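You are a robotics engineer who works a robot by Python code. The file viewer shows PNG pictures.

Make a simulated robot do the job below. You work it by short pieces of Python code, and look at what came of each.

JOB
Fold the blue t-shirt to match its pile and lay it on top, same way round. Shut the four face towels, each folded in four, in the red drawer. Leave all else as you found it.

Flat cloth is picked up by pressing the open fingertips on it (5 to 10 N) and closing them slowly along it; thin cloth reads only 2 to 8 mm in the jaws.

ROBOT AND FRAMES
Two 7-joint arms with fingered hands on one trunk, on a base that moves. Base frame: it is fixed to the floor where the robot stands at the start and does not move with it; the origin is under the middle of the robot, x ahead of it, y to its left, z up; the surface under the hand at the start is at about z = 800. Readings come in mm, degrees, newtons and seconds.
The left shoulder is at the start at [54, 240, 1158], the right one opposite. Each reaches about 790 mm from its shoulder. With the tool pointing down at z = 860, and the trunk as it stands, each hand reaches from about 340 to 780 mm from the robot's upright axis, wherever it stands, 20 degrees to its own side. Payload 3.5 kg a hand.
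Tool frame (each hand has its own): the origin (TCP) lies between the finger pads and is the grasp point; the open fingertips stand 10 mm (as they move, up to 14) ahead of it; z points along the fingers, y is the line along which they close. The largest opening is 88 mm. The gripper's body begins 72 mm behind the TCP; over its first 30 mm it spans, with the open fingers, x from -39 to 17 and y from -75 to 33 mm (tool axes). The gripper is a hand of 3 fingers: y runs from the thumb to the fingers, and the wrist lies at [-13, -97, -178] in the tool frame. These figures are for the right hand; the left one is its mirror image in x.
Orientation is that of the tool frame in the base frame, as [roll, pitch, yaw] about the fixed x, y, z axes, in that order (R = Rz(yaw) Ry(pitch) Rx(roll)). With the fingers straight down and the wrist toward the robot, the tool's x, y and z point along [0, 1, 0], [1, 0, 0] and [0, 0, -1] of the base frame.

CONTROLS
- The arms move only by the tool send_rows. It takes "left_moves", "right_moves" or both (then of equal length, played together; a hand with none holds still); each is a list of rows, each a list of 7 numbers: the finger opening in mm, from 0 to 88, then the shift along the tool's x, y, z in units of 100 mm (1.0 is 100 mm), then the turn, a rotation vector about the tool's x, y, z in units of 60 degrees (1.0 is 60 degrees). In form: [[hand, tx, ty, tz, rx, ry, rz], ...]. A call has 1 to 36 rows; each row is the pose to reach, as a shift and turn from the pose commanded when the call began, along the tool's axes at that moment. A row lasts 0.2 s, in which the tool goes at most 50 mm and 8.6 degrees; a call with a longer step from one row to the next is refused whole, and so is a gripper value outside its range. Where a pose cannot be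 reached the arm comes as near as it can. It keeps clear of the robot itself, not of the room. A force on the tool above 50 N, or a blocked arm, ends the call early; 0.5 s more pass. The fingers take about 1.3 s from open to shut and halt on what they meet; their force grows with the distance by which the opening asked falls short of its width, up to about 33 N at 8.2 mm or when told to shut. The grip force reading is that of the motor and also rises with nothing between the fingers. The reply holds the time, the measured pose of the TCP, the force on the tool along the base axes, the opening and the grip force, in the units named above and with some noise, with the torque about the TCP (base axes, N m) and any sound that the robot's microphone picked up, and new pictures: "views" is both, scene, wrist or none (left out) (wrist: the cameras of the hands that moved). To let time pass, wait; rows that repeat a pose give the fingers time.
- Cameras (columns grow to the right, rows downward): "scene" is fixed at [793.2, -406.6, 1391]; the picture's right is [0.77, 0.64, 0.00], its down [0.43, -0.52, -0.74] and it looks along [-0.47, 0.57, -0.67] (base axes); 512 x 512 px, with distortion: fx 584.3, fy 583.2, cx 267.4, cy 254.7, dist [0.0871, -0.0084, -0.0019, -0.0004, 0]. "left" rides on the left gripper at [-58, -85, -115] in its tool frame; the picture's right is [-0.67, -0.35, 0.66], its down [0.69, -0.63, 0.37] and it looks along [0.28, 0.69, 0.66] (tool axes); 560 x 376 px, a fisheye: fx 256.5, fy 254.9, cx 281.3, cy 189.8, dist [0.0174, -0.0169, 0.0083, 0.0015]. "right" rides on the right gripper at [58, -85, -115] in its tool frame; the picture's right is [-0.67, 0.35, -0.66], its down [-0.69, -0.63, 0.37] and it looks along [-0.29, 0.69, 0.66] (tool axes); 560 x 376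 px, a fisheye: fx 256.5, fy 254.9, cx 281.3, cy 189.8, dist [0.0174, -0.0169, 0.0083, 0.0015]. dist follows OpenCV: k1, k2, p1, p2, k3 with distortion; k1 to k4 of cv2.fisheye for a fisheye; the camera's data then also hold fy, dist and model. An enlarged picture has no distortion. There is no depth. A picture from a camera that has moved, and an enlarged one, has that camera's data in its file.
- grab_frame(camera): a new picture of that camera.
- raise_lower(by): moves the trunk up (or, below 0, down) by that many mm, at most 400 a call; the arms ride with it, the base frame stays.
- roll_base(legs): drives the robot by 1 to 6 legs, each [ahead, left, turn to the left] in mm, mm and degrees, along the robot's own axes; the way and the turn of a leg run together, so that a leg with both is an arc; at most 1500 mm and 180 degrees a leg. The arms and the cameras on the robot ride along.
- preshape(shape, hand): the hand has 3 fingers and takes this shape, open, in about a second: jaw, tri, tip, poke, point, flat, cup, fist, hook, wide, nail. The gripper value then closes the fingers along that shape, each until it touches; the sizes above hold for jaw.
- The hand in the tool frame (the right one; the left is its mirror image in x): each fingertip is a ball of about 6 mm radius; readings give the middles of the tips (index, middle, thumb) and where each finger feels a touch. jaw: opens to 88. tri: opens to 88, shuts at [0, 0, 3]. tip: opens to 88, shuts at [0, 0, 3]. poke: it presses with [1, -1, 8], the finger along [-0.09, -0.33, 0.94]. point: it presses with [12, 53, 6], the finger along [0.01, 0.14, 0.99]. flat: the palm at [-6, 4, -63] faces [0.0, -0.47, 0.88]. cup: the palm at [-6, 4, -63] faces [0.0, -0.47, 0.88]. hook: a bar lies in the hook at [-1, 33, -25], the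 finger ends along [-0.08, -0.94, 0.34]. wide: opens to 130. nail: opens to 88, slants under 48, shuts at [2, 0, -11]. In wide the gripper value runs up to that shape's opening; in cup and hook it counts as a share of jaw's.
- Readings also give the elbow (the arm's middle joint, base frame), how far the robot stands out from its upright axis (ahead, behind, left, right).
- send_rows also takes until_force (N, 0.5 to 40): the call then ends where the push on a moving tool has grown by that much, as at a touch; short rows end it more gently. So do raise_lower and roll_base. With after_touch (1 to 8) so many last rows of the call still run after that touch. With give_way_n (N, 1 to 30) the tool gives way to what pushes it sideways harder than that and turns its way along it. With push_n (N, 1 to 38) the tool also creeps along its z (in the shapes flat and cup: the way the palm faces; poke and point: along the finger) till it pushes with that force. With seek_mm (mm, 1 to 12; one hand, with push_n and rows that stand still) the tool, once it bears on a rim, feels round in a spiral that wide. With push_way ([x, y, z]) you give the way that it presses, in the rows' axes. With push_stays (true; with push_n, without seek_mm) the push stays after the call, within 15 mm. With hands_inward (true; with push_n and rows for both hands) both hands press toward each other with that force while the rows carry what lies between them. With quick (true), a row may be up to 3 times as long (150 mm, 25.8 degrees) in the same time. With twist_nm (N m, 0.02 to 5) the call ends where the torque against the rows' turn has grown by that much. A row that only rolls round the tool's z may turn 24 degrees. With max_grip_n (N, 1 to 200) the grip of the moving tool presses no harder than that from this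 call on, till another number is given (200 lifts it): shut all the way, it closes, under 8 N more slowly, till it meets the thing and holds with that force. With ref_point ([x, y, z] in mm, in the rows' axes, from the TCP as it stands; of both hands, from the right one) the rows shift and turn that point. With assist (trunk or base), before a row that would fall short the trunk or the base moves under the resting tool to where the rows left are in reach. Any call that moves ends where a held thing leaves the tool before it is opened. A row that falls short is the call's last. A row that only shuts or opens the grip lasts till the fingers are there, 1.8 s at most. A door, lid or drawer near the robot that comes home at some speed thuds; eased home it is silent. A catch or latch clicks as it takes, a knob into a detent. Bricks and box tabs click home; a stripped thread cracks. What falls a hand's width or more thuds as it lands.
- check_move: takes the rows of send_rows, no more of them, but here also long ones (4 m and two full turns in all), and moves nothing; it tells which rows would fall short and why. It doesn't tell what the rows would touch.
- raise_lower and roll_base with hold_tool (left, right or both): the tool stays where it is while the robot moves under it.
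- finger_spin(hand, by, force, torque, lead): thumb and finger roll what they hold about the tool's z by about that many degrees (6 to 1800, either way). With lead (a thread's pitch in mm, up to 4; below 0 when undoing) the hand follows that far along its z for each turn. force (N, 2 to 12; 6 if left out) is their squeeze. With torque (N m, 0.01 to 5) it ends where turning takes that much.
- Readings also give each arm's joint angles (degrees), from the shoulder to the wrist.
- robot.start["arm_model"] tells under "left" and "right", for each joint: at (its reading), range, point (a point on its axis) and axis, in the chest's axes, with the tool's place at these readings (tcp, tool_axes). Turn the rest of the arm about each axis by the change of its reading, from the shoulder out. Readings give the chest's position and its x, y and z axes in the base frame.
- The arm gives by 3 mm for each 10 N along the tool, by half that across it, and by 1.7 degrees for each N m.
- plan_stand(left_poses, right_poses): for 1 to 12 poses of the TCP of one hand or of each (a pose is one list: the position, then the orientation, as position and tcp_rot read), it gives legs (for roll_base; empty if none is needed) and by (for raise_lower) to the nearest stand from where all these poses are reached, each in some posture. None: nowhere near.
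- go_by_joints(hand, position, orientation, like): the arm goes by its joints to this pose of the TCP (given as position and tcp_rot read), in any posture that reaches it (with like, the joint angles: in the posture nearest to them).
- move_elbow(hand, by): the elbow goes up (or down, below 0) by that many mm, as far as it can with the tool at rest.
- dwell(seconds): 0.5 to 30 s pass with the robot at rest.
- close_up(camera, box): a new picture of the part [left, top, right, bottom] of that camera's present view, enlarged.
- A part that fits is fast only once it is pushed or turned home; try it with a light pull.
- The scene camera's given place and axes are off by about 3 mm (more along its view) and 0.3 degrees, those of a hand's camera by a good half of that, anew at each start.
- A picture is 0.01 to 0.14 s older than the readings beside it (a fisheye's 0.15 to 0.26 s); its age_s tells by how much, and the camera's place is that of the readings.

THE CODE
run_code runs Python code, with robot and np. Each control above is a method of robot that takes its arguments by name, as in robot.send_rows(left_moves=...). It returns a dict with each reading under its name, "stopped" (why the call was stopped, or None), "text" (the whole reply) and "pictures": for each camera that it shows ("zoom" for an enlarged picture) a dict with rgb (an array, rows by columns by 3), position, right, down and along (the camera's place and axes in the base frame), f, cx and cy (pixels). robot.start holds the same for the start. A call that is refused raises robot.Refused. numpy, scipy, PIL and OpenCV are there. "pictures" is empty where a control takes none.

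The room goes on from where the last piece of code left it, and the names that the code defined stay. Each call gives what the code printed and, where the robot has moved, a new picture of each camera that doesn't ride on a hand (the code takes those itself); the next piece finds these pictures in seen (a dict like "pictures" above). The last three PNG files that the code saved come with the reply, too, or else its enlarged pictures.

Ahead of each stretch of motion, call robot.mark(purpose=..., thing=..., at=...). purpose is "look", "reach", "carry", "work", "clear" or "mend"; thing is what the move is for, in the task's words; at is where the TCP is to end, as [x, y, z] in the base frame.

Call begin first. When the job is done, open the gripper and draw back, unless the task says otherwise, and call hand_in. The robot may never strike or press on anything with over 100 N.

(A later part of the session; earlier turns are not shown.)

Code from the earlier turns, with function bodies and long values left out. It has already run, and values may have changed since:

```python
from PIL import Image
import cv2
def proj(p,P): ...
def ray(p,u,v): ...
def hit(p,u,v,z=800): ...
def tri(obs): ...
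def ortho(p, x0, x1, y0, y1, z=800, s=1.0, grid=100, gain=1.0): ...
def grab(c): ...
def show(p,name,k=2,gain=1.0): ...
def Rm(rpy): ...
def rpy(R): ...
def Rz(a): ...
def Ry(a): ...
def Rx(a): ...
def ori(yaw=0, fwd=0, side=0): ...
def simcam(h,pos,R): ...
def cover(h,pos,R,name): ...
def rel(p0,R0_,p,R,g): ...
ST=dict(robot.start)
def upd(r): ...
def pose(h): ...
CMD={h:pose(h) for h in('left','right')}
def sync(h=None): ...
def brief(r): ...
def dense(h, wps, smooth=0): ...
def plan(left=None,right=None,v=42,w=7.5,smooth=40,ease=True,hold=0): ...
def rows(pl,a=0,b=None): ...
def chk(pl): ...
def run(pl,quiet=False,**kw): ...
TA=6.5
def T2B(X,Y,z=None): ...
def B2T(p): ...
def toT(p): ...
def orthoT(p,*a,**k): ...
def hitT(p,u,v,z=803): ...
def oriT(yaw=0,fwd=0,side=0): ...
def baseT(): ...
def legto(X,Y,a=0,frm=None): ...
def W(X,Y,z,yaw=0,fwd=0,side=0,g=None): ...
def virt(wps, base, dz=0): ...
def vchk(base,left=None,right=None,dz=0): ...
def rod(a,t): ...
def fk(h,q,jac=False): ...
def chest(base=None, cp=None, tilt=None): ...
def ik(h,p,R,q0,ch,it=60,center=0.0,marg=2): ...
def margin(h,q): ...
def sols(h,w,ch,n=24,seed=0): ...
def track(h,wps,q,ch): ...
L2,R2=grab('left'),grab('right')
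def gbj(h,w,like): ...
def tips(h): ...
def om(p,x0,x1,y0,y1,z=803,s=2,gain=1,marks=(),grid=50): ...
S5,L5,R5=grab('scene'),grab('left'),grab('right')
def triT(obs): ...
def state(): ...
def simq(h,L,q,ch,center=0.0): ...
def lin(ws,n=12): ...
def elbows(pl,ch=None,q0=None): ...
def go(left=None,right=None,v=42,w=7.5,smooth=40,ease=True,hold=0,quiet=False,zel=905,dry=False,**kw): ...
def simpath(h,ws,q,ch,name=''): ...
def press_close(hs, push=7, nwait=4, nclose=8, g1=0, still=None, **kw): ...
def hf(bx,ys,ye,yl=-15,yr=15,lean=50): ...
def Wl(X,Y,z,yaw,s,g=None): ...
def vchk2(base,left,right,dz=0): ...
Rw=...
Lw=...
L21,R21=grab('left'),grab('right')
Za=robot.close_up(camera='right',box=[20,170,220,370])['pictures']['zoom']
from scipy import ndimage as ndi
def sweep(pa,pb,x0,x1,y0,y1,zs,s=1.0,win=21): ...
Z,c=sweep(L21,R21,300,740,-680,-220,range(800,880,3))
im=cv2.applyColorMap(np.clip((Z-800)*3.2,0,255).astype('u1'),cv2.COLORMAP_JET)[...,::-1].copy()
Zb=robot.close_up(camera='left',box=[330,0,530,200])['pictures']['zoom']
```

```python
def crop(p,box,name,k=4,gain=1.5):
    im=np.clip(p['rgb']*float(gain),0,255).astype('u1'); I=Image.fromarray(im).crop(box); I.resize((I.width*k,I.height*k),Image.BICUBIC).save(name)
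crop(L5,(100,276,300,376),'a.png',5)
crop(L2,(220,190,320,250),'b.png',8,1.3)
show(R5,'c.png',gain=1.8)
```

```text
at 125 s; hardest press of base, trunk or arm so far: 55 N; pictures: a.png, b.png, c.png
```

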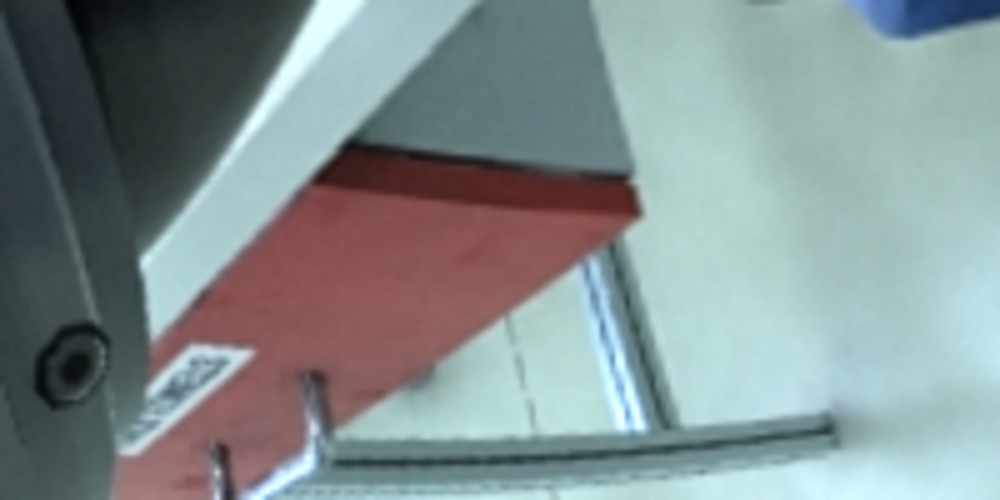

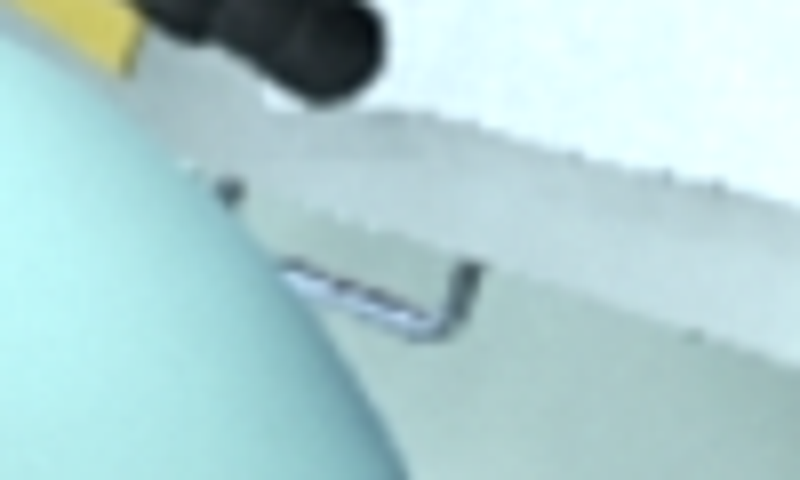

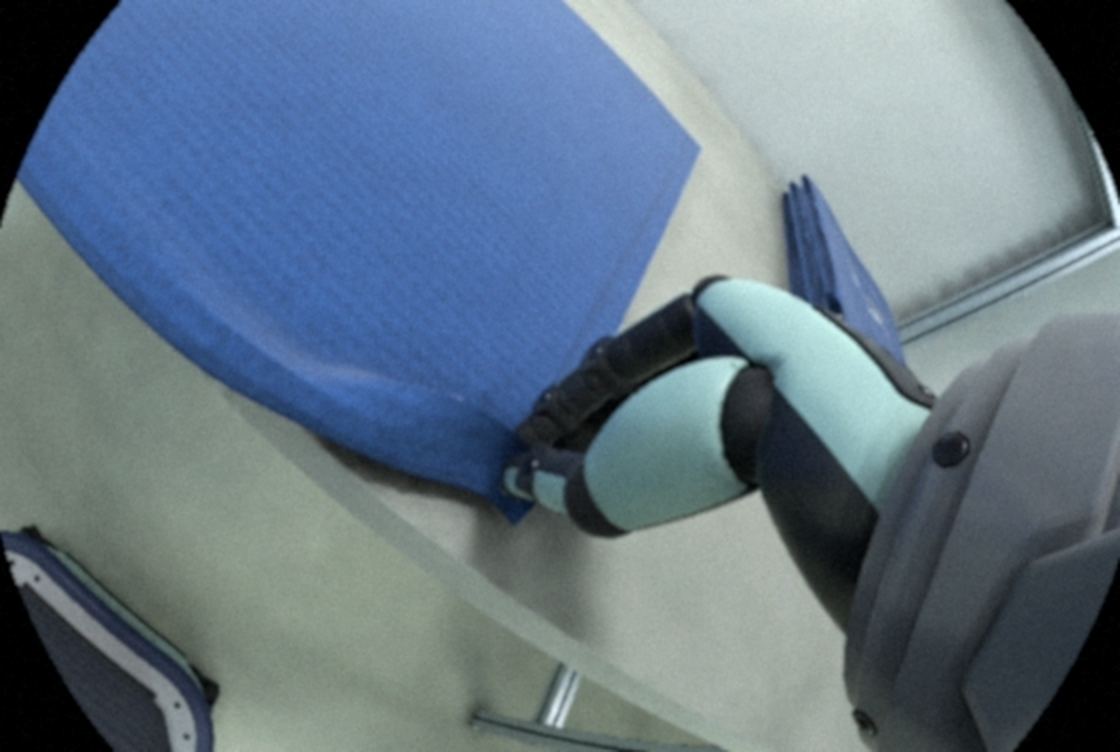

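```python
print('left leg foot',hitT(L5,267,362,0),'right leg foot',hitT(R5,237,358,0),hitT(L5,545,8,0))
print('base corner (stand -101,-400)',[hitT(R5,104,346,z) for z in (0,100,200)],[hitT(R5,16,266,z) for z in (0,100,200)],[hitT(L5,506,255,z) for z in (0,100,200)])
print('handle right end',triT([(L5,100+322/5,276+458/5),(L2,220+440/8,190+330/8)]))
def Wp(X,Y,z,yaw,fwd=0,g=None): return W(X,Y,z,yaw,fwd,0,g)
gl=np.array([377,-531.]); gr=np.array([570,-611.])
for base in ((-30,-640,25),(-30,-700,30),(-20,-600,15),(0,-680,0)):
    ch=chest(base); x,y,a=ST['robot x, y, heading']; print(base)
    Rr=Rz(base[2]+TA-a); qs={}
    for h,g in(('left',gl),('right',gr)):
        p0=Rr@(CMD[h][0]-[x,y,0])+T2B(base[0],base[1],0)
        qs[h]=simpath(h,[(p0,Rr@CMD[h][1]),Wp(*g,890,67),Wp(*g,815,67),Wp(g[0]+50,g[1]+110,1000,67,15),Wp(g[0]+80,g[1]+170,1130,67,30)],ST[h+'_joint angles'],ch,'  ')
```

```text
left leg foot [303.1 849.    0. ] right leg foot [  314.  -1049.6     0. ] [  605.8 -1439.      0. ]
base corner (stand -101,-400) [array([  90.9, -584.6,    0. ]), array([ 102.8, -570.6,  100. ]), array([ 114.6, -556.6,  200. ])] [array([  97.2, -202.2,    0. ]), array([ 108.4, -228.9,  100. ]), array([ 119.6, -255.7,  200. ])] [array([ 101.3, -231.5,    0. ]), array([  98.9, -213.7,  100. ]), array([  96.4, -195.8,  200. ])]
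handle right end (array([221.6, 497. , 684.4]), [2.2, 2.2])
(-30, -640, 25)
   left {'zmin': 1126, 'last': array([ 153., -430., 1394.]), 'err': 0, 'marg': 2, 'wrist': 993, 'q': array([ 149.,   12., -135.,   87.,  122.,  -90.,  153.])}
   right {'zmin': 1079, 'last': array([ 432., -832., 1166.]), 'err': 0, 'marg': 51, 'wrist': 993, 'q': array([ 83.,  48., -50.,  69., 102., -45.,   1.])}
(-30, -700, 30)
   left {'zmin': 1176, 'last': array([ 138., -478., 1389.]), 'err': 0, 'marg': 2, 'wrist': 993, 'q': array([ 149.,   11., -141.,   84.,  117.,  -78.,  145.])}
   right {'zmin': 1081, 'last': array([ 446., -843., 1170.]), 'err': 0, 'marg': 51, 'wrist': 993, 'q': array([ 84.,  47., -52.,  66.,  96., -43.,   6.])}
(-20, -600, 15)
   left {'zmin': 1126, 'last': array([ 166., -446., 1417.]), 'err': 0, 'marg': 2, 'wrist': 993, 'q': array([ 158.,   10., -145.,   97.,  131.,  -83.,  155.])}
   right {'zmin': 1066, 'last': array([ 407., -811., 1163.]), 'err': 0, 'marg': 53, 'wrist': 993, 'q': array([ 86.,  37., -49.,  62., 107., -48.,  -7.])}
(0, -680, 0)
   left {'zmin': 1132, 'last': array([ 224., -356., 1431.]), 'err': 43, 'marg': 2, 'wrist': 1007, 'q': array([ 153.,   54., -145.,  121.,  117., -108.,  170.])}
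   right {'zmin': 1057, 'last': array([ 330., -804., 1288.]), 'err': 214, 'marg': 2, 'wrist': 993, 'q': array([119.,   1.,  51.,   4.,  36., -49., -42.])}
at 125 s; hardest press of base, trunk or arm so far: 55 N; pictures: none, as the robot has not moved
```

```python
PA=5.5; pu=np.array([np.cos(np.radians(PA)),np.sin(np.radians(PA))]); pv=np.array([-pu[1],pu[0]])
PC=np.array([957.,-810.])  # middle of the pile's far edge
def pile_pt(d,side): return PC-pu*d+pv*side
def carry(h,q,base,verbose=True):
    g=gl if h=='left' else gr; sd=105 if h=='left' else -105
    ch=chest(base); u=np.array([np.cos(np.radians(67)),np.sin(np.radians(67))])
    g2=g+u*32
    # lift, and turn the pair to face the robot
    Rb=Rz(base[2])[:2,:2]; b=np.array(base[:2]); end=b+Rb@np.array([560,sd])
    ws=[Wp(*g,890,67),Wp(*g,815,67),Wp(*g2,815,67),Wp(*(g2+u*70),950,67,10),Wp(*(g2+u*130),1060,62,20),Wp(*end,1150,base[2],35)]
    e1=elbows({h:lin(ws,6)},ch,{h:q})[h]
    b2=(40,-898,PA); ch2=chest(b2); end2=np.array(b2[:2])+Rz(PA)[:2,:2]@np.array([560,sd])
    q=e1['q']
    for f in np.linspace(0,1,9)[1:]:
        c=chest(b2,(12+(80-12)*f,1163+(996-1163)*f),7.2+13.1*f); q,e,el=ik(h,*Wp(*end2,1150,PA,35)[:2],q,c)
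    ws=[Wp(*end2,1150,PA,35),Wp(*pile_pt(40,sd),1125,PA,68),Wp(*pile_pt(80,sd),1060,PA,55),Wp(*pile_pt(170,sd),960,PA,35),Wp(*pile_pt(245,sd),880,PA,10),Wp(*pile_pt(300,sd),880,PA,0)]
    e2=elbows({h:lin(ws,6)},c,{h:q})[h]
    print('  pick ',e1); print('  step elbow',B2T(el).round()); print('  place',e2)
base=(-30,-680,28)
for h,g in(('left',gl),('right',gr)):
    for q,el in sols(h,Wp(*g,890,67),chest(base),n=30):
        if q[5]<0: print(h,q.round(),B2T(el).round()); carry(h,q,base)
```

```text
left [  40.  -21.  -35.   88.   35. -162.  143.] [  97. -503.  935.]
  pick  {'zmin': None, 'last': array([  99., -219., 1073.]), 'err': 0, 'marg': 2, 'wrist': 993, 'q': array([  66.,   36.,  -31.,  120.,   52., -119.,   94.])}
  step elbow [ 437. -542. 1038.]
  place {'zmin': 868, 'last': array([ 417., -559.,  870.]), 'err': 0, 'marg': 20, 'wrist': 1038, 'q': array([  77.,   30.,  -22.,  103.,   87., -144.,  102.])}
left [  85.    9.  -79.   90.  107. -145. -170.] [ 200. -360. 1099.]
  pick  {'zmin': 1048, 'last': array([ 129., -240., 1265.]), 'err': 220, 'marg': 2, 'wrist': 966, 'q': array([ 108.,   44.,  -89.,  126.,   97., -162., -170.])}
  step elbow [ 366. -538. 1194.]
  place {'zmin': 949, 'last': array([ 444., -749., 1020.]), 'err': 357, 'marg': 2, 'wrist': 934, 'q': array([ 123.,    4., -145.,    4.,  -72.,  100., -170.])}
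right [  41.    6.   19.   92.   65. -121.    3.] [ 306. -786.  927.]
  pick  {'zmin': 910, 'last': array([ 272., -670.,  974.]), 'err': 0, 'marg': 11, 'wrist': 993, 'q': array([  55.,  -12.,    2.,  119.,   14., -111.,   37.])}
  step elbow [ 419. -908.  962.]
  place {'zmin': 819, 'last': array([ 395., -951.,  833.]), 'err': 0, 'marg': 5, 'wrist': 1038, 'q': array([  77.,  -18.,   22.,  103.,   23., -142.,   46.])}
right [ 115.   53. -145.   92. -142.   -7.  -94.] [ 422. -848. 1286.]
  pick  {'zmin': 1212, 'last': array([ 340., -836., 1412.]), 'err': 1, 'marg': 2, 'wrist': 993, 'q': array([ 145.,   51., -131.,  121., -162.,   68.,  -72.])}
  step elbow [  343. -1253.  1240.]
  place {'zmin': 1137, 'last': array([  410., -1128.,  1229.]), 'err': 15, 'marg': 2, 'wrist': 1038, 'q': array([ 158.,   43., -144.,  104.,  -97.,   36., -103.])}
right [103. -18. 122.  93. -16. -98. -74.] [ 290. -595. 1145.]
  pick  {'zmin': 1098, 'last': array([ 157., -583., 1325.]), 'err': 66, 'marg': 2, 'wrist': 993, 'q': array([153., -21., 145., 112., -28., -68., -64.])}
  step elbow [ 293. -872. 1171.]
  place {'zmin': 1047, 'last': array([ 337., -868., 1123.]), 'err': 57, 'marg': 2, 'wrist': 1044, 'q': array([157., -21., 145.,  99., -68., -61., -31.])}
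right [ 46.  51. -33.  92.  86. -74.  17.] [ 393. -948. 1034.]
  pick  {'zmin': 998, 'last': array([ 424., -832., 1075.]), 'err': 0, 'marg': 24, 'wrist': 993, 'q': array([  67.,   37.,  -32.,  120.,   53., -119.,   95.])}
  step elbow [  498. -1171.  1039.]
  place {'zmin': 868, 'last': array([  474., -1159.,   871.]), 'err': 0, 'marg': 20, 'wrist': 1038, 'q': array([  77.,   30.,  -22.,  103.,   87., -144.,  102.])}
right [  51.  -11.   43.   93.   47. -128.  -13.] [ 280. -700.  954.]
  pick  {'zmin': 927, 'last': array([ 240., -644.,  982.]), 'err': 0, 'marg': 2, 'wrist': 993, 'q': array([  56.,  -21.,    8.,  119.,    7., -106.,   27.])}
  step elbow [ 412. -901.  964.]
  place {'zmin': 823, 'last': array([ 389., -940.,  838.]), 'err': 0, 'marg': 2, 'wrist': 1038, 'q': array([  79.,  -21.,   25.,  104.,   18., -139.,   41.])}
right [  98.   65. -115.   93.  106.  -20.    9.] [ 431. -913. 1231.]
  pick  {'zmin': 1169, 'last': array([ 403., -876., 1328.]), 'err': 0, 'marg': 22, 'wrist': 993, 'q': array([ 121.,   61., -101.,  122.,   60.,  -85.,  131.])}
  step elbow [  378. -1260.  1207.]
  place {'zmin': 1083, 'last': array([  463., -1224.,  1114.]), 'err': 0, 'marg': 24, 'wrist': 1038, 'q': array([126.,  60., -96., 105.,  94., -78., 101.])}
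at 125 s; hardest press of base, trunk or arm so far: 55 N; pictures: none, as the robot has not moved
```

```python
base=(-10,-870,38)
for h,g in(('left',gl),('right',gr)):
    ch=chest(base); x,y,a=ST['robot x, y, heading']; Rr=Rz(base[2]+TA-a)
    p0=Rr@(CMD[h][0]-[x,y,0])+T2B(base[0],base[1],0); print(h,'rides to',B2T(p0))
    q=simpath(h,[(p0,Rr@CMD[h][1]),Wp(*g,890,67)],ST[h+'_joint angles'],ch,'from now'); carry(h,q,base)
    for like in ([75,35,-60,95,85,-115,120],[75,55,-65,90,90,-60,40]):
        q,e,el=ik(h,*Wp(*g,890,67)[:2],like,ch); print(h,q.round(),B2T(el).round()); carry(h,q,base)
```

```text
left rides to [ 304.  -565.4  920.4]
from now left {'zmin': None, 'last': array([ 111., -435., 1122.]), 'err': 0, 'marg': 19, 'wrist': 1068, 'q': array([  84.,   28.,  -81.,   94.,   85., -117.,  153.])}
  pick  {'zmin': None, 'last': array([  -7., -362., 1239.]), 'err': 0, 'marg': 19, 'wrist': 993, 'q': array([  97.,   60.,  -71.,  121.,   61., -100.,  119.])}
  step elbow [ 361. -477. 1144.]
  place {'zmin': 997, 'last': array([ 409., -485., 1015.]), 'err': 0, 'marg': 31, 'wrist': 1038, 'q': array([ 101.,   56.,  -62.,  105.,   92., -104.,  103.])}
left [  76.   25.  -71.   94.   82. -127.  152.] [ 100. -440. 1079.]
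  pick  {'zmin': None, 'last': array([  -0., -359., 1201.]), 'err': 0, 'marg': 21, 'wrist': 993, 'q': array([  88.,   56.,  -60.,  121.,   60., -105.,  115.])}
  step elbow [ 382. -485. 1118.]
  place {'zmin': 955, 'last': array([ 414., -493.,  972.]), 'err': 0, 'marg': 31, 'wrist': 1038, 'q': array([  92.,   51.,  -49.,  104.,   91., -115.,  103.])}
left [  80.   27.  -76.   94.   84. -122.  153.] [ 106. -436. 1102.]
  pick  {'zmin': None, 'last': array([  -4., -360., 1221.]), 'err': 0, 'marg': 20, 'wrist': 993, 'q': array([  92.,   58.,  -66.,  121.,   61., -102.,  117.])}
  step elbow [ 371. -481. 1132.]
  place {'zmin': 977, 'last': array([ 412., -488.,  994.]), 'err': 0, 'marg': 31, 'wrist': 1038, 'q': array([  96.,   54.,  -56.,  104.,   92., -109.,  103.])}
right rides to [ 578.1 -634.6  949.9]
from now right {'zmin': 1117, 'last': array([ 482., -981., 1117.]), 'err': 0, 'marg': 55, 'wrist': 1068, 'q': array([ 73.,  50., -70.,  81.,  82., -54.,  37.])}
  pick  {'zmin': 1073, 'last': array([ 484., -989., 1227.]), 'err': 0, 'marg': 23, 'wrist': 993, 'q': array([  94.,   59.,  -68.,  121.,   61., -101.,  118.])}
  step elbow [  441. -1247.  1137.]
  place {'zmin': 986, 'last': array([  482., -1232.,  1003.]), 'err': 0, 'marg': 31, 'wrist': 1038, 'q': array([  98.,   55.,  -58.,  105.,   92., -106.,  103.])}
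right [ 63.  45. -52.  81.  78. -66.  34.] [ 470. -983. 1069.]
  pick  {'zmin': 1034, 'last': array([ 485., -971., 1146.]), 'err': 0, 'marg': 23, 'wrist': 993, 'q': array([  77.,   50.,  -47.,  121.,   58., -112.,  107.])}
  step elbow [  477. -1214.  1082.]
  place {'zmin': 900, 'last': array([  482., -1194.,   910.]), 'err': 0, 'marg': 32, 'wrist': 1038, 'q': array([  82.,   40.,  -33.,  104.,   89., -132.,  103.])}
right [ 72.  50. -67.  81.  82. -55.  36.] [ 481. -982. 1110.]
  pick  {'zmin': 1068, 'last': array([ 486., -987., 1216.]), 'err': 0, 'marg': 23, 'wrist': 993, 'q': array([  91.,   58.,  -65.,  121.,   61., -103.,  116.])}
  step elbow [  447. -1243.  1129.]
  place {'zmin': 973, 'last': array([  483., -1229.,   990.]), 'err': 0, 'marg': 31, 'wrist': 1038, 'q': array([  95.,   53.,  -54.,  104.,   91., -110.,  103.])}
at 125 s; hardest press of base, trunk or arm so far: 55 N; pictures: none, as the robot has not moved
```

```python
robot.mark(purpose='reach',thing='the folded blue t-shirt, both corners of its neck end',at=T2B(*gr,818).tolist())
r=upd(robot.roll_base(legs=[legto(-12,-870,38)])); brief(r); sync(); state()
assert not r['stopped']
r=go([Wp(*gl,880,67,0,64)],[Wp(*gr,880,67,0,64)],v=32); state()
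L22,R22=grab('left'),grab('right')
om(L22,280,680,-720,-380,z=815,s=2.4,gain=1.3,marks=tips('left')+tips('right')).save('a.png')
om(R22,280,680,-720,-380,z=815,s=2.4,gain=1.6,marks=tips('left')+tips('right')).save('b.png')
show(R22,'c.png',gain=1.6)
```

```text
t=128.5 stop=None
 L p=[369.7, -543.2, 920.9] rot=[-179.8, -0.1, 107.7] F=[-0.9, -0.4, 1.3] open=43.4 gf=0.3
 R p=[648.4, -586.9, 949.6] rot=[-179.9, 0.1, -172.1] F=[-0.3, 1.2, -1.5] open=44.2 gf=0.0
 hardest press of base, trunk or arm so far: 55 N
 stops so far: 1
base [ -22.6 -876.5   36.8] chest local [  12.9   -5.6 1164.2] tilt 7.2 travel [-241.0, 214.0] out [660.0, 260.0, 440.0, 480.0]
  left T [ 305.8 -581.6  920.9] elbow [  16.6 -375.3 1135. ] [78.0, 49.8, -76.3, 124.7, 67.5, -84.4, 97.7]
  right T [ 577.8 -656.5  949.6] elbow [  476.8 -1018.5  1134. ] [73.6, 54.3, -59.9, 76.6, 113.2, -65.0, -5.1]
t=130.9 stop=None
 L p=[434.3, -484.5, 880.4] rot=[179.8, 0.0, 163.4] F=[0.8, 0.1, 0.8] open=65.8 gf=0.1
 R p=[635.0, -542.3, 880.4] rot=[179.8, 0.0, 163.4] F=[-1.5, 0.0, 0.2] open=64.8 gf=0.0
 left joints allow a turn about the tool's z of: [190.0, -20.0]
 right joints allow a turn about the tool's z of: [110.0, -60.0]
 hardest press of base, trunk or arm so far: 55 N
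 stops so far: 1
base [ -22.6 -876.4   36.8] chest local [  13.    -5.  1164.3] tilt 7.2 travel [-241.0, 214.0] out [690.0, 260.0, 340.0, 440.0]
  left T [ 376.7 -530.5  880.4] elbow [ 105.  -438.7 1117. ] [82.7, 29.3, -81.0, 93.7, 83.4, -116.2, 152.5]
  right T [ 569.5 -610.7  880.4] elbow [ 468.9 -981.4 1108. ] [73.2, 46.1, -69.1, 76.5, 81.9, -53.2, 34.1]
at 131 s; hardest press of base, trunk or arm so far: 55 N; pictures: scene, a.png, b.png, c.png
```

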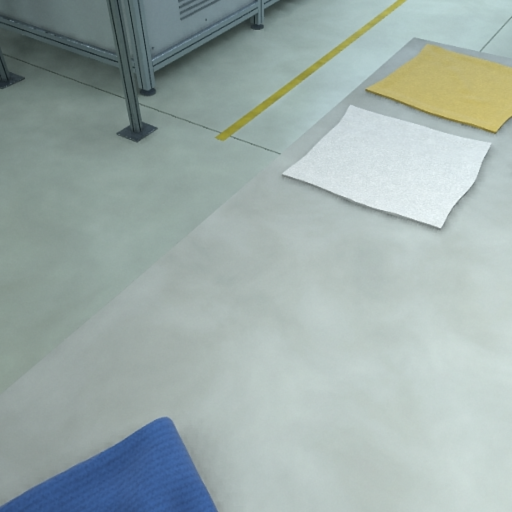

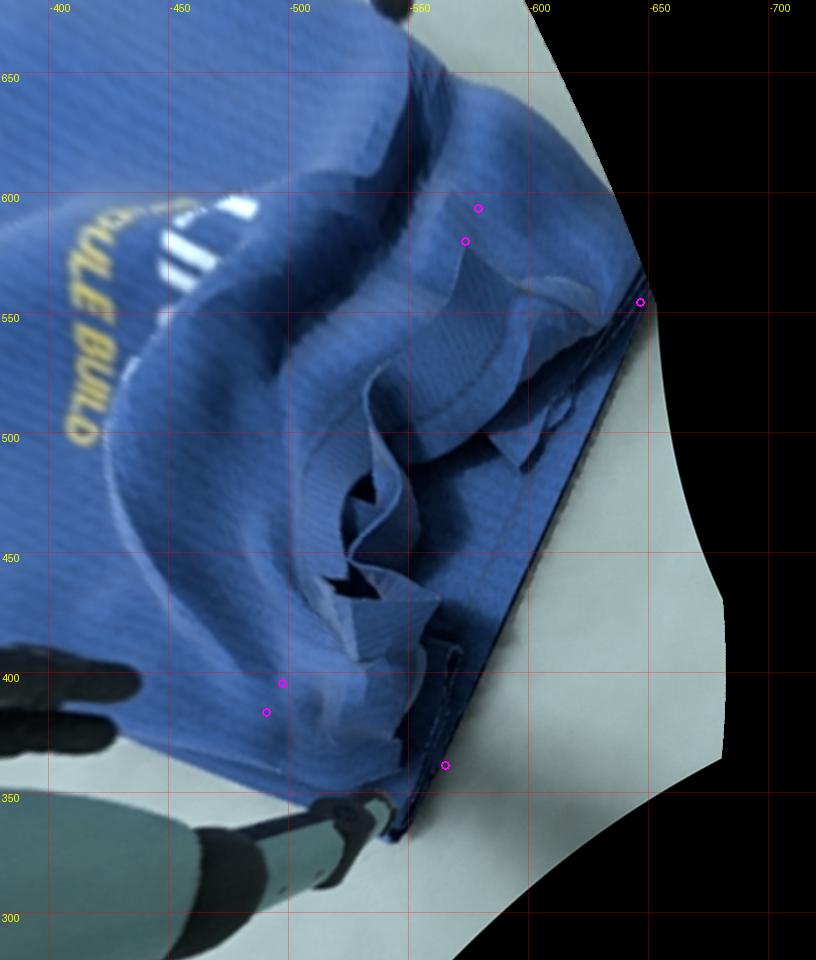

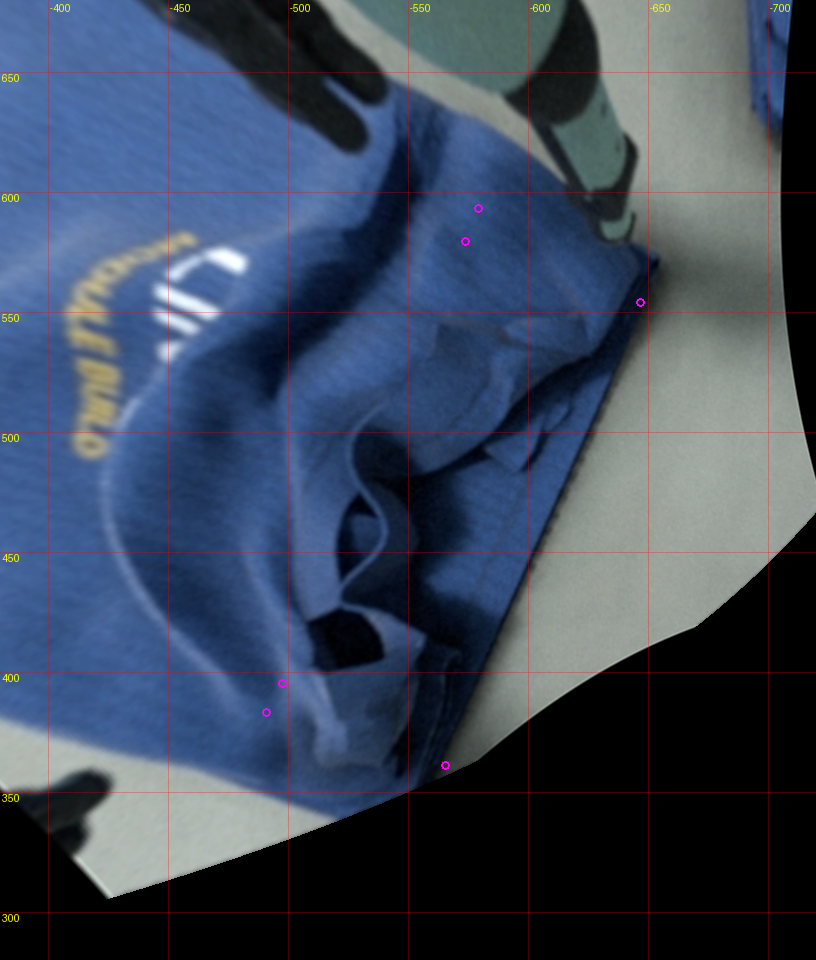

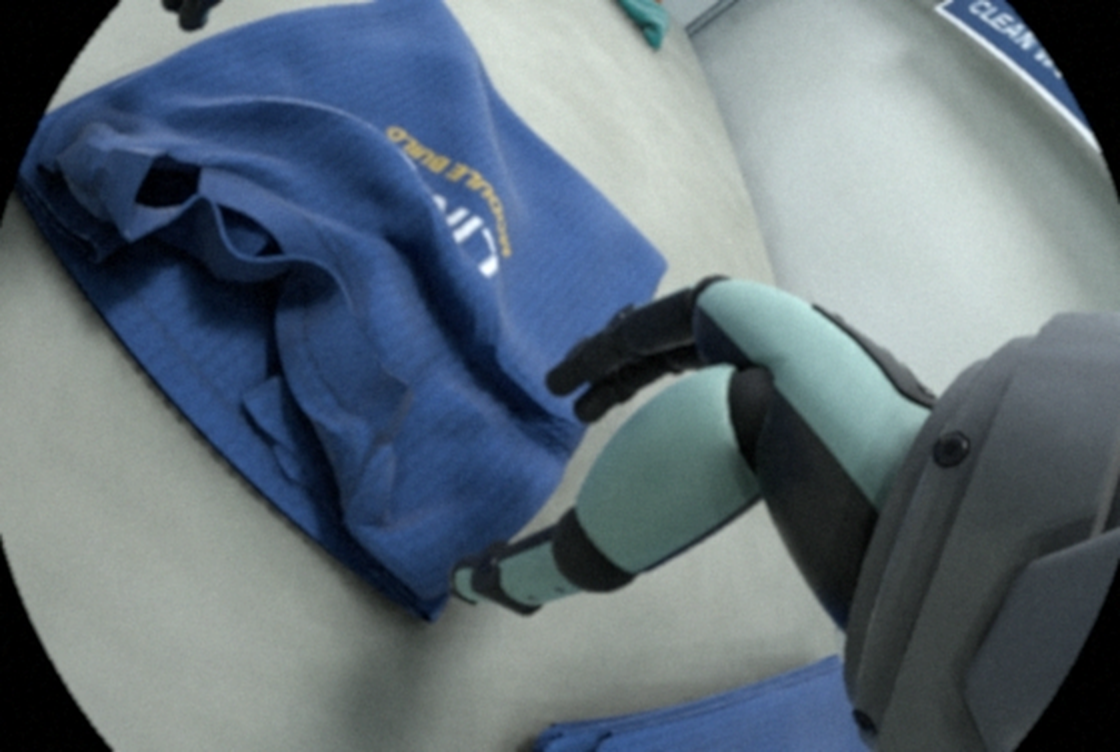

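```python
r=go([Wp(379,-524,826,67,0,64)],[Wp(573,-605,826,67,0,64)],v=30,quiet=True)
r=press_close(['left','right'],push=8,nwait=5,nclose=11,still='thumb',max_grip_n=30)
print(ST['left_fingertips'],ST['right_fingertips']); state()
L23,R23=grab('left'),grab('right')
show(L23,'a.png',gain=1.3);show(R23,'b.png',gain=1.7)
```

```text
t=135.9 stop=None
 L p=[427.2, -506.6, 815.8] rot=[179.9, 0.3, 163.4] F=[0.9, 2.1, 8.8] open=11.3 gf=29.9
 R p=[629.0, -564.3, 814.7] rot=[179.9, 0.1, 163.5] F=[0.3, 3.9, 8.9] open=14.2 gf=29.8
 left joints allow a turn about the tool's z of: [90.0, -20.0]
 right joints allow a turn about the tool's z of: [110.0, -60.0]
 hardest press of base, trunk or arm so far: 55 N
 stops so far: 1
[[-5.7, 12.7, 2.7], [9.1, 10.6, 1.9], [-2.3, -1.9, -1.4]] [[5.0, 13.0, 2.4], [-8.7, 13.8, 2.1], [1.3, -3.8, 0.1]]
base [ -22.6 -876.4   36.8] chest local [  10.6   -4.4 1164.4] tilt 7.1 travel [-241.0, 214.0] out [660.0, 260.0, 330.0, 440.0]
  left T [ 367.1 -551.7  815.8] elbow [ 105.1 -455.8 1073. ] [76.0, 24.3, -84.1, 89.9, 74.4, -112.4, 153.8]
  right T [ 561.1 -631.9  814.7] elbow [ 460.5 -993.5 1072. ] [65.8, 44.8, -69.5, 75.5, 74.2, -46.5, 32.7]
at 136 s; hardest press of base, trunk or arm so far: 55 N; pictures: scene, a.png, b.png
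```

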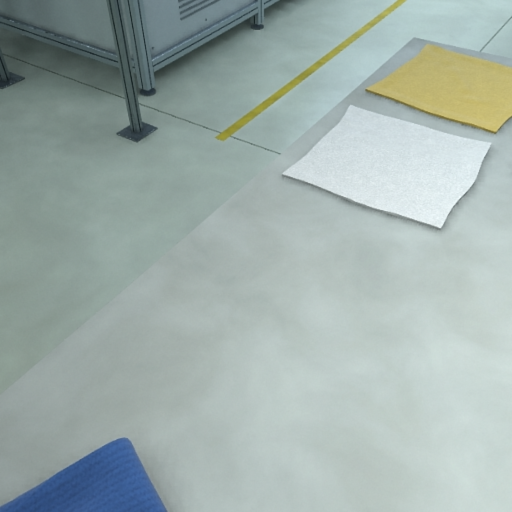

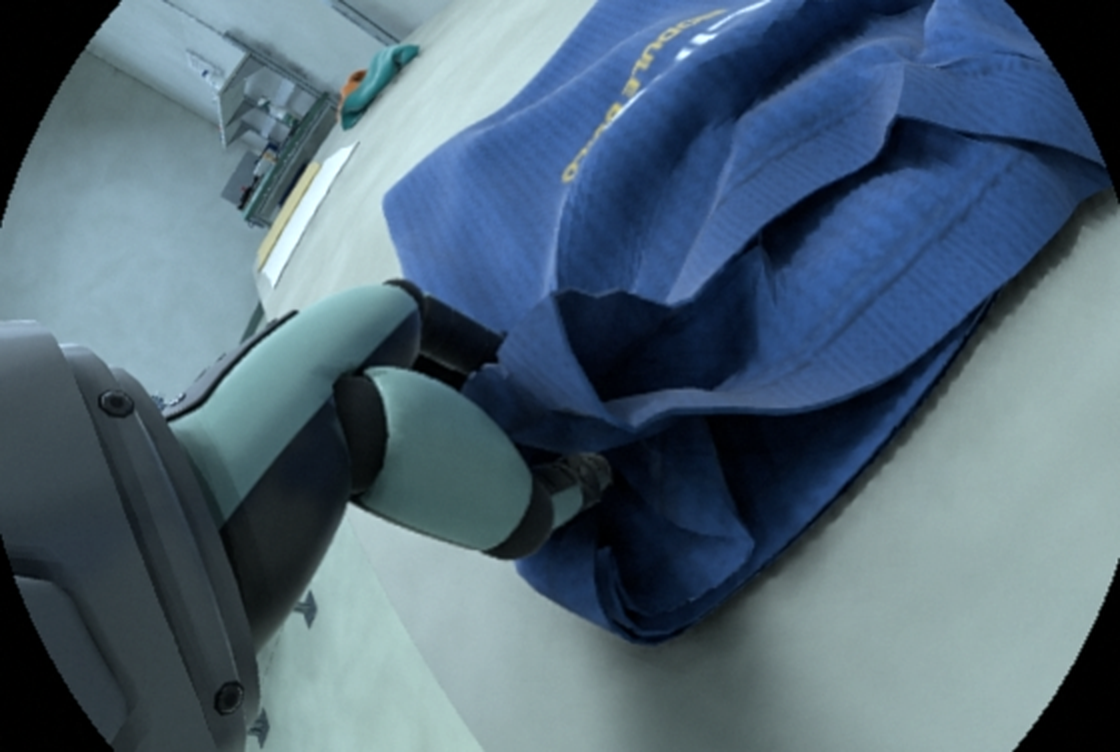

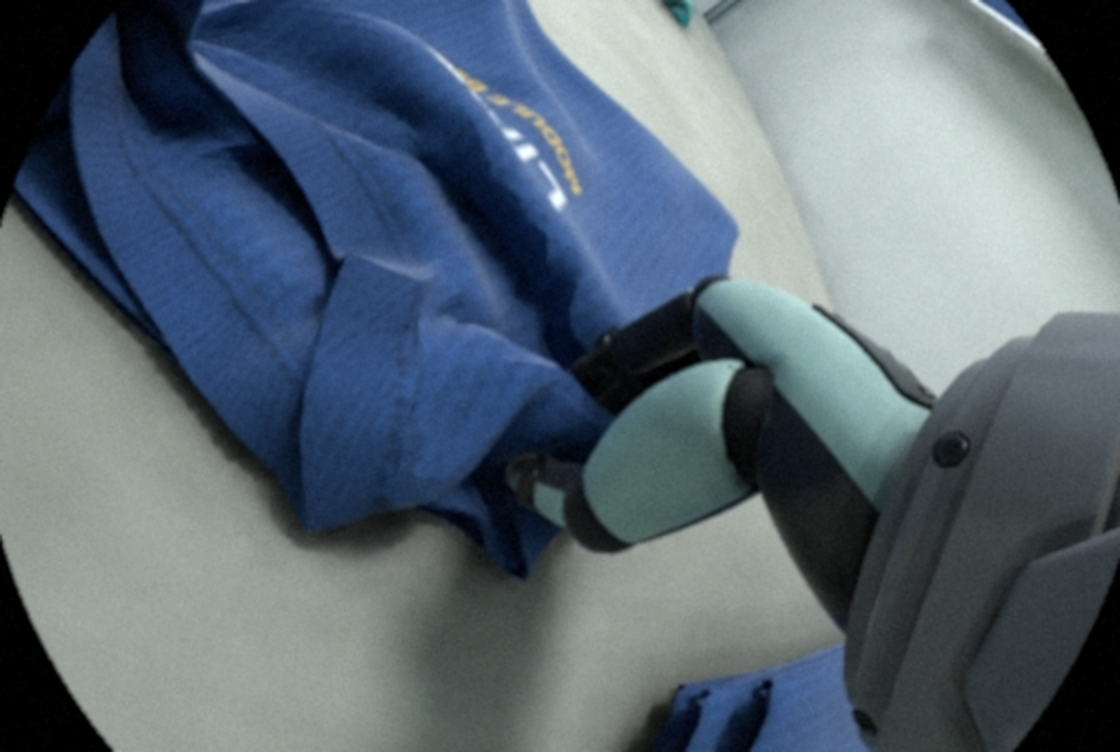

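```python
robot.mark(purpose='carry',thing='the folded blue t-shirt, onto its pile',at=T2B(*pile_pt(250,-105),880).tolist())
u=np.array([np.cos(np.radians(67)),np.sin(np.radians(67))]); vv=np.array([u[1],-u[0]])
gl2=np.array([367.1,-551.7]); gr2=np.array([561.1,-631.9])
r=go([Wp(*(gl2+u*3),840,67),Wp(*(gl2+u*35-vv*4),925,67,6)],[Wp(*(gr2+u*3),840,67),Wp(*(gr2+u*35+vv*4),925,67,6)],v=22)
L24,R24=grab('left'),grab('right')
show(L24,'a.png',gain=1.4);show(R24,'b.png',gain=1.8)
```

```text
t=137.9 stop=None
 L p=[434.5, -471.1, 923.1] rot=[174.2, -0.3, 163.7] F=[0.2, 1.5, 0.5] open=8.4 gf=29.6
 R p=[644.1, -532.4, 922.9] rot=[174.5, 0.0, 163.8] F=[-0.8, 0.9, -1.5] open=10.1 gf=30.0
 left joints allow a turn about the tool's z of: [340.0, -10.0]
 right joints allow a turn about the tool's z of: [120.0, -60.0]
 hardest press of base, trunk or arm so far: 55 N
 stops so far: 1
at 138 s; hardest press of base, trunk or arm so far: 55 N; pictures: scene, a.png, b.png
```

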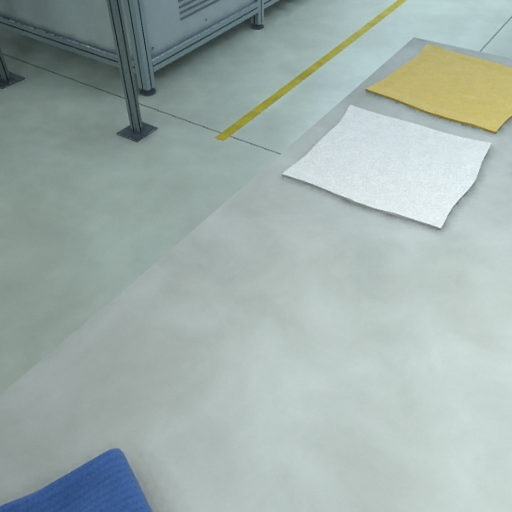

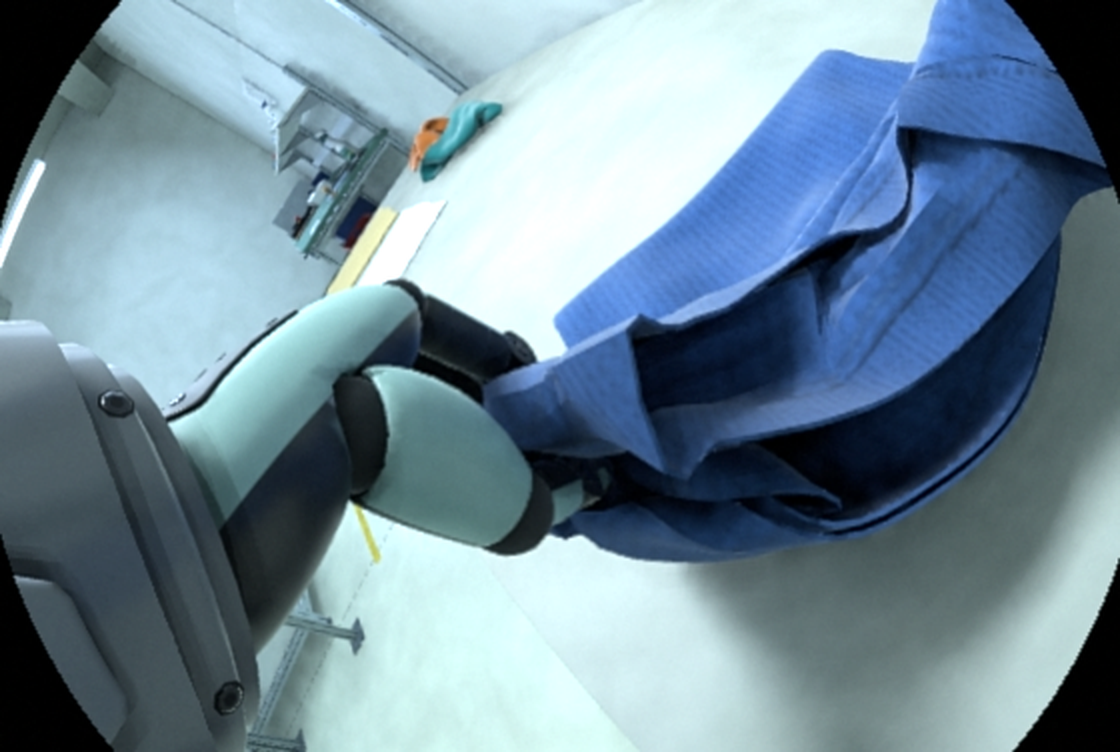

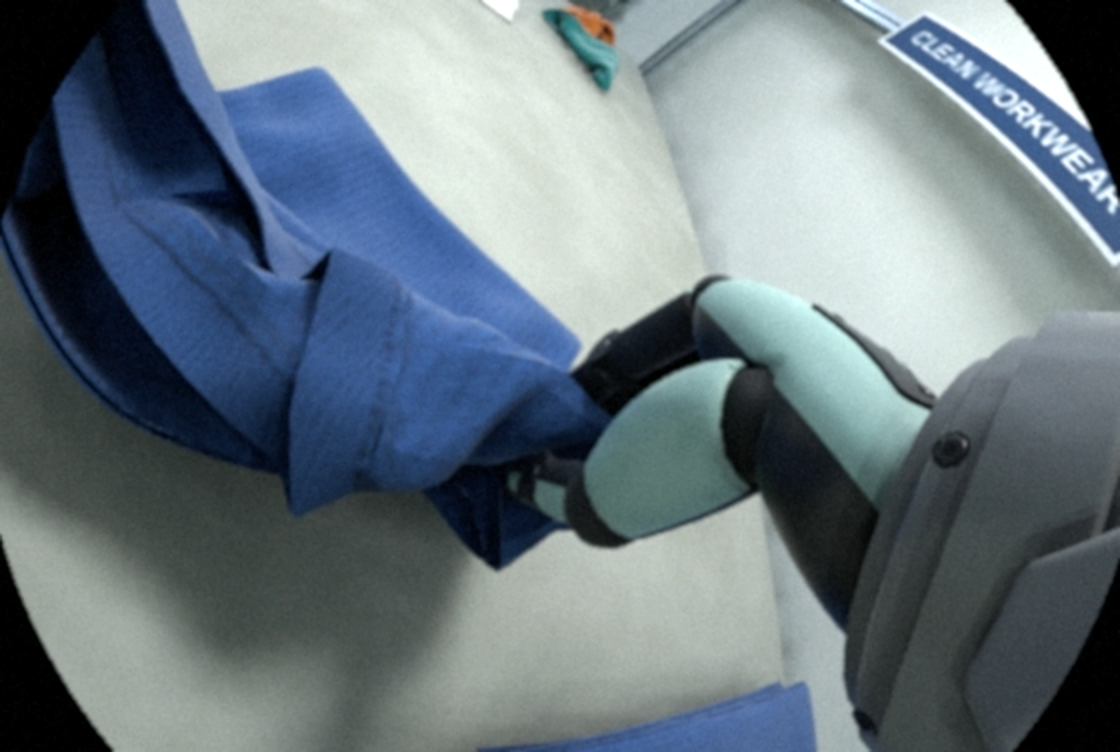

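```python
b=baseT(); Rb=Rz(b[2])[:2,:2]
eL=b[:2]+Rb@np.array([570,115]); eR=b[:2]+Rb@np.array([570,-115]); print(eL,eR)
Lw=[Wp(*(gl2+u*85-vv*8),1010,67,12),Wp(*(gl2+u*115-vv*10),1090,65,18),Wp(*eL,1180,b[2],30)]
Rw=[Wp(*(gr2+u*85+vv*8),1010,67,12),Wp(*(gr2+u*115+vv*10),1090,65,18),Wp(*eR,1180,b[2],30)]
r=go(Lw,Rw,v=28,w=5); state()
S25,L25,R25=grab('scene'),grab('left'),grab('right')
show(L25,'a.png',gain=1.4);show(R25,'b.png',gain=1.8)
```

```text
[ 365.  -442.9] [ 502.8 -627. ]
t=142.5 stop=None
 L p=[411.9, -398.1, 1180.0] rot=[150.1, 0.0, 133.4] F=[-0.3, 0.0, -1.0] open=7.7 gf=30.3
 R p=[569.1, -566.2, 1180.5] rot=[149.8, -0.2, 133.3] F=[-0.8, 0.2, 0.1] open=9.4 gf=30.2
 left joints allow a turn about the tool's z of: [160.0, -40.0]
 right joints allow a turn about the tool's z of: [40.0, -170.0]
 hardest press of base, trunk or arm so far: 55 N
 stops so far: 1
base [ -22.6 -876.4   36.8] chest local [  12.7   -4.4 1165.2] tilt 7.2 travel [-241.0, 214.0] out [600.0, 260.0, 470.0, 460.0]
  left T [ 364.2 -442.2 1180. ] elbow [  -9.6 -367.3 1235. ] [93.7, 60.3, -59.6, 117.4, 71.3, -101.7, 109.0]
  right T [ 501.3 -627.  1180.5] elbow [  472.2 -1005.9  1239. ] [95.4, 58.7, -61.2, 116.8, 71.2, -102.2, 110.6]
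at 143 s; hardest press of base, trunk or arm so far: 55 N; pictures: scene, a.png, b.png
```

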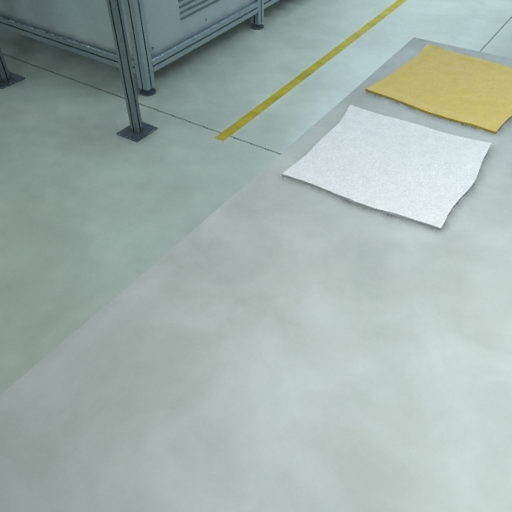

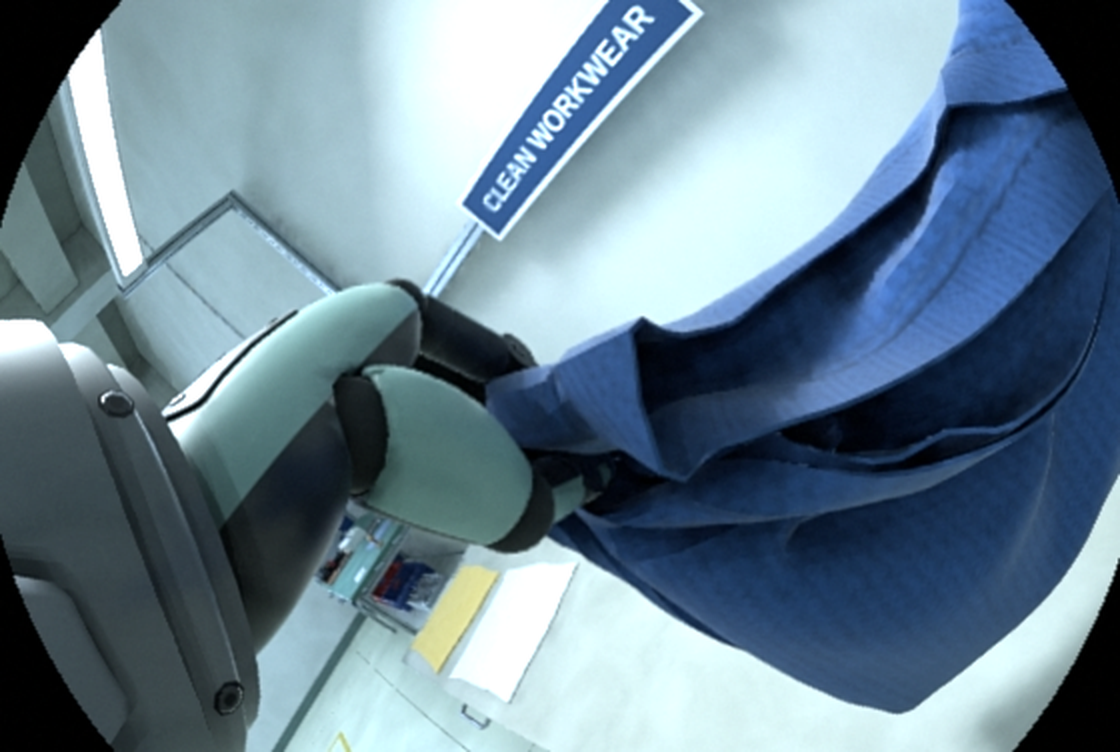

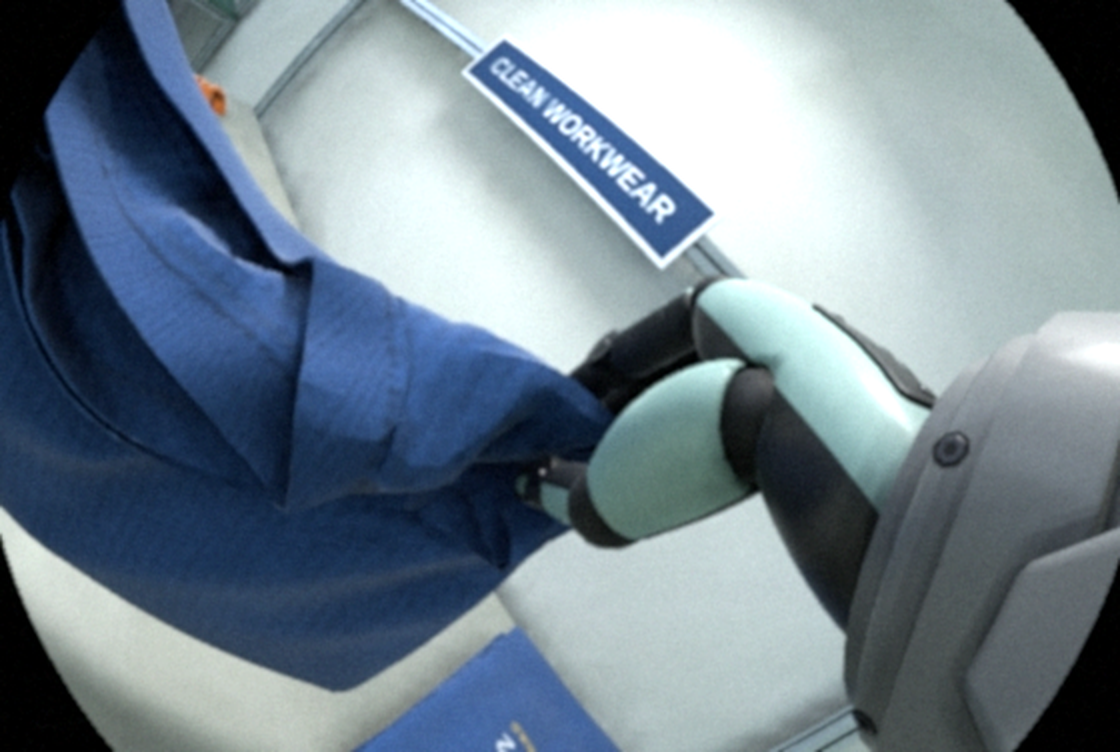

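```python
def hang(L,R,pl,pr,width=290):
    wl=ray(L,*pl); wr=ray(R,*pr); best=None
    for z in np.arange(820,1100,2.):
        a=L['position']+wl*(z-L['position'][2])/wl[2]; c=R['position']+wr*(z-R['position'][2])/wr[2]
        d=abs(np.linalg.norm(a-c)-width)
        if best is None or d<best[0]: best=(d,B2T(a),B2T(c))
    return best
d,a,c=hang(L25,R25,(452.5,356),(171,345)); m=(B2T(ST['left_position'])+B2T(ST['right_position']))/2
print(d,a,c,'rel',Rz(-b[2])@(a-m),Rz(-b[2])@(c-m))
for w_ in (270,310):
    d,a,c=hang(L25,R25,(452.5,356),(171,345),w_); print(w_,Rz(-b[2])@(a-m),Rz(-b[2])@(c-m))
```

```text
0.5218829338315345 [ 355.  -454.4  950. ] [ 573.9 -645.4  950. ] rel [ -14.3  110.8 -230.2] [  46.6 -173.3 -230.2]
270 [ -27.3  104.7 -198.2] [  26.7 -160.3 -198.2]
310 [  -1.3  116.8 -262.2] [  66.5 -186.3 -262.2]
at 143 s; hardest press of base, trunk or arm so far: 55 N; pictures: none, as the robot has not moved
```

```python
l1=legto(-15,-875,PA); l2=legto(38,-872,PA,frm=(-15,-875,PA))
r=upd(robot.roll_base(legs=[l1,l2])); brief(r); sync(); state()
assert not r['stopped']
for h in('left','right'):
    q=np.array(ST[h+'_joint angles']); sd=115 if h=='left' else -115
    for f in np.linspace(0,1,9)[1:]:
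        c=chest(None,(12+(80-12)*f,1163+(996-1163)*f),7.2+13.1*f); q,e,el=ik(h,*CMD[h],q,c)
    print(h,q,round(e),B2T(el))
    for d0,ln in((60,60),(45,66),(30,72)):
        ws=[CMD[h],Wp(*pile_pt(d0,sd+15),1125,PA,ln),Wp(*pile_pt(d0+10,sd+15),1080,PA,ln-5),Wp(*pile_pt(170,sd+10),960,PA,35),Wp(*pile_pt(245,sd+10),880,PA,10),Wp(*pile_pt(300,sd),880,PA,0)]
        print('  ',d0,elbows({h:lin(ws,6)},c,{h:q})[h])
L26,R26=grab('left'),grab('right')
show(L26,'a.png',gain=1.4);show(R26,'b.png',gain=1.8)
```

```text
t=148.0 stop=stopped in leg 2: the robot was blocked (the scanner: something stands in the base's way); the commanded pose is now the measured one
 L p=[659.3, -628.2, 1180.0] rot=[150.1, 0.0, 102.3] F=[1.2, 0.6, -0.6] open=7.2 gf=30.1
 R p=[707.0, -853.2, 1180.4] rot=[149.8, -0.2, 102.2] F=[1.5, 0.4, -0.3] open=9.1 gf=30.0
 hardest press of base, trunk or arm so far: 55 N
 stops so far: 2
 stopped in leg 2: the robot was blocked (the scanner: something stands in the base's way); the commanded pose is now the measured one
base [  30.2 -877.     5.7] chest local [  11.5    2.  1165.2] tilt 7.1 travel [-242.0, 213.0] out [600.0, 260.0, 470.0, 460.0]
  left T [ 583.9 -698.8 1180. ] elbow [ 301.9 -442.  1234. ] [93.7, 60.3, -59.6, 117.4, 71.3, -101.7, 109.0]
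  right T [ 605.9 -927.8 1180.4] elbow [  385.4 -1237.6  1239. ] [95.4, 58.7, -61.2, 116.8, 71.2, -102.2, 110.6]
Traceback (most recent call last):
  File "code61", line 4, in <module>
    assert not r['stopped']
           ^^^^^^^^^^^^^^^^
AssertionError
at 148 s; hardest press of base, trunk or arm so far: 55 N; pictures: scene
```

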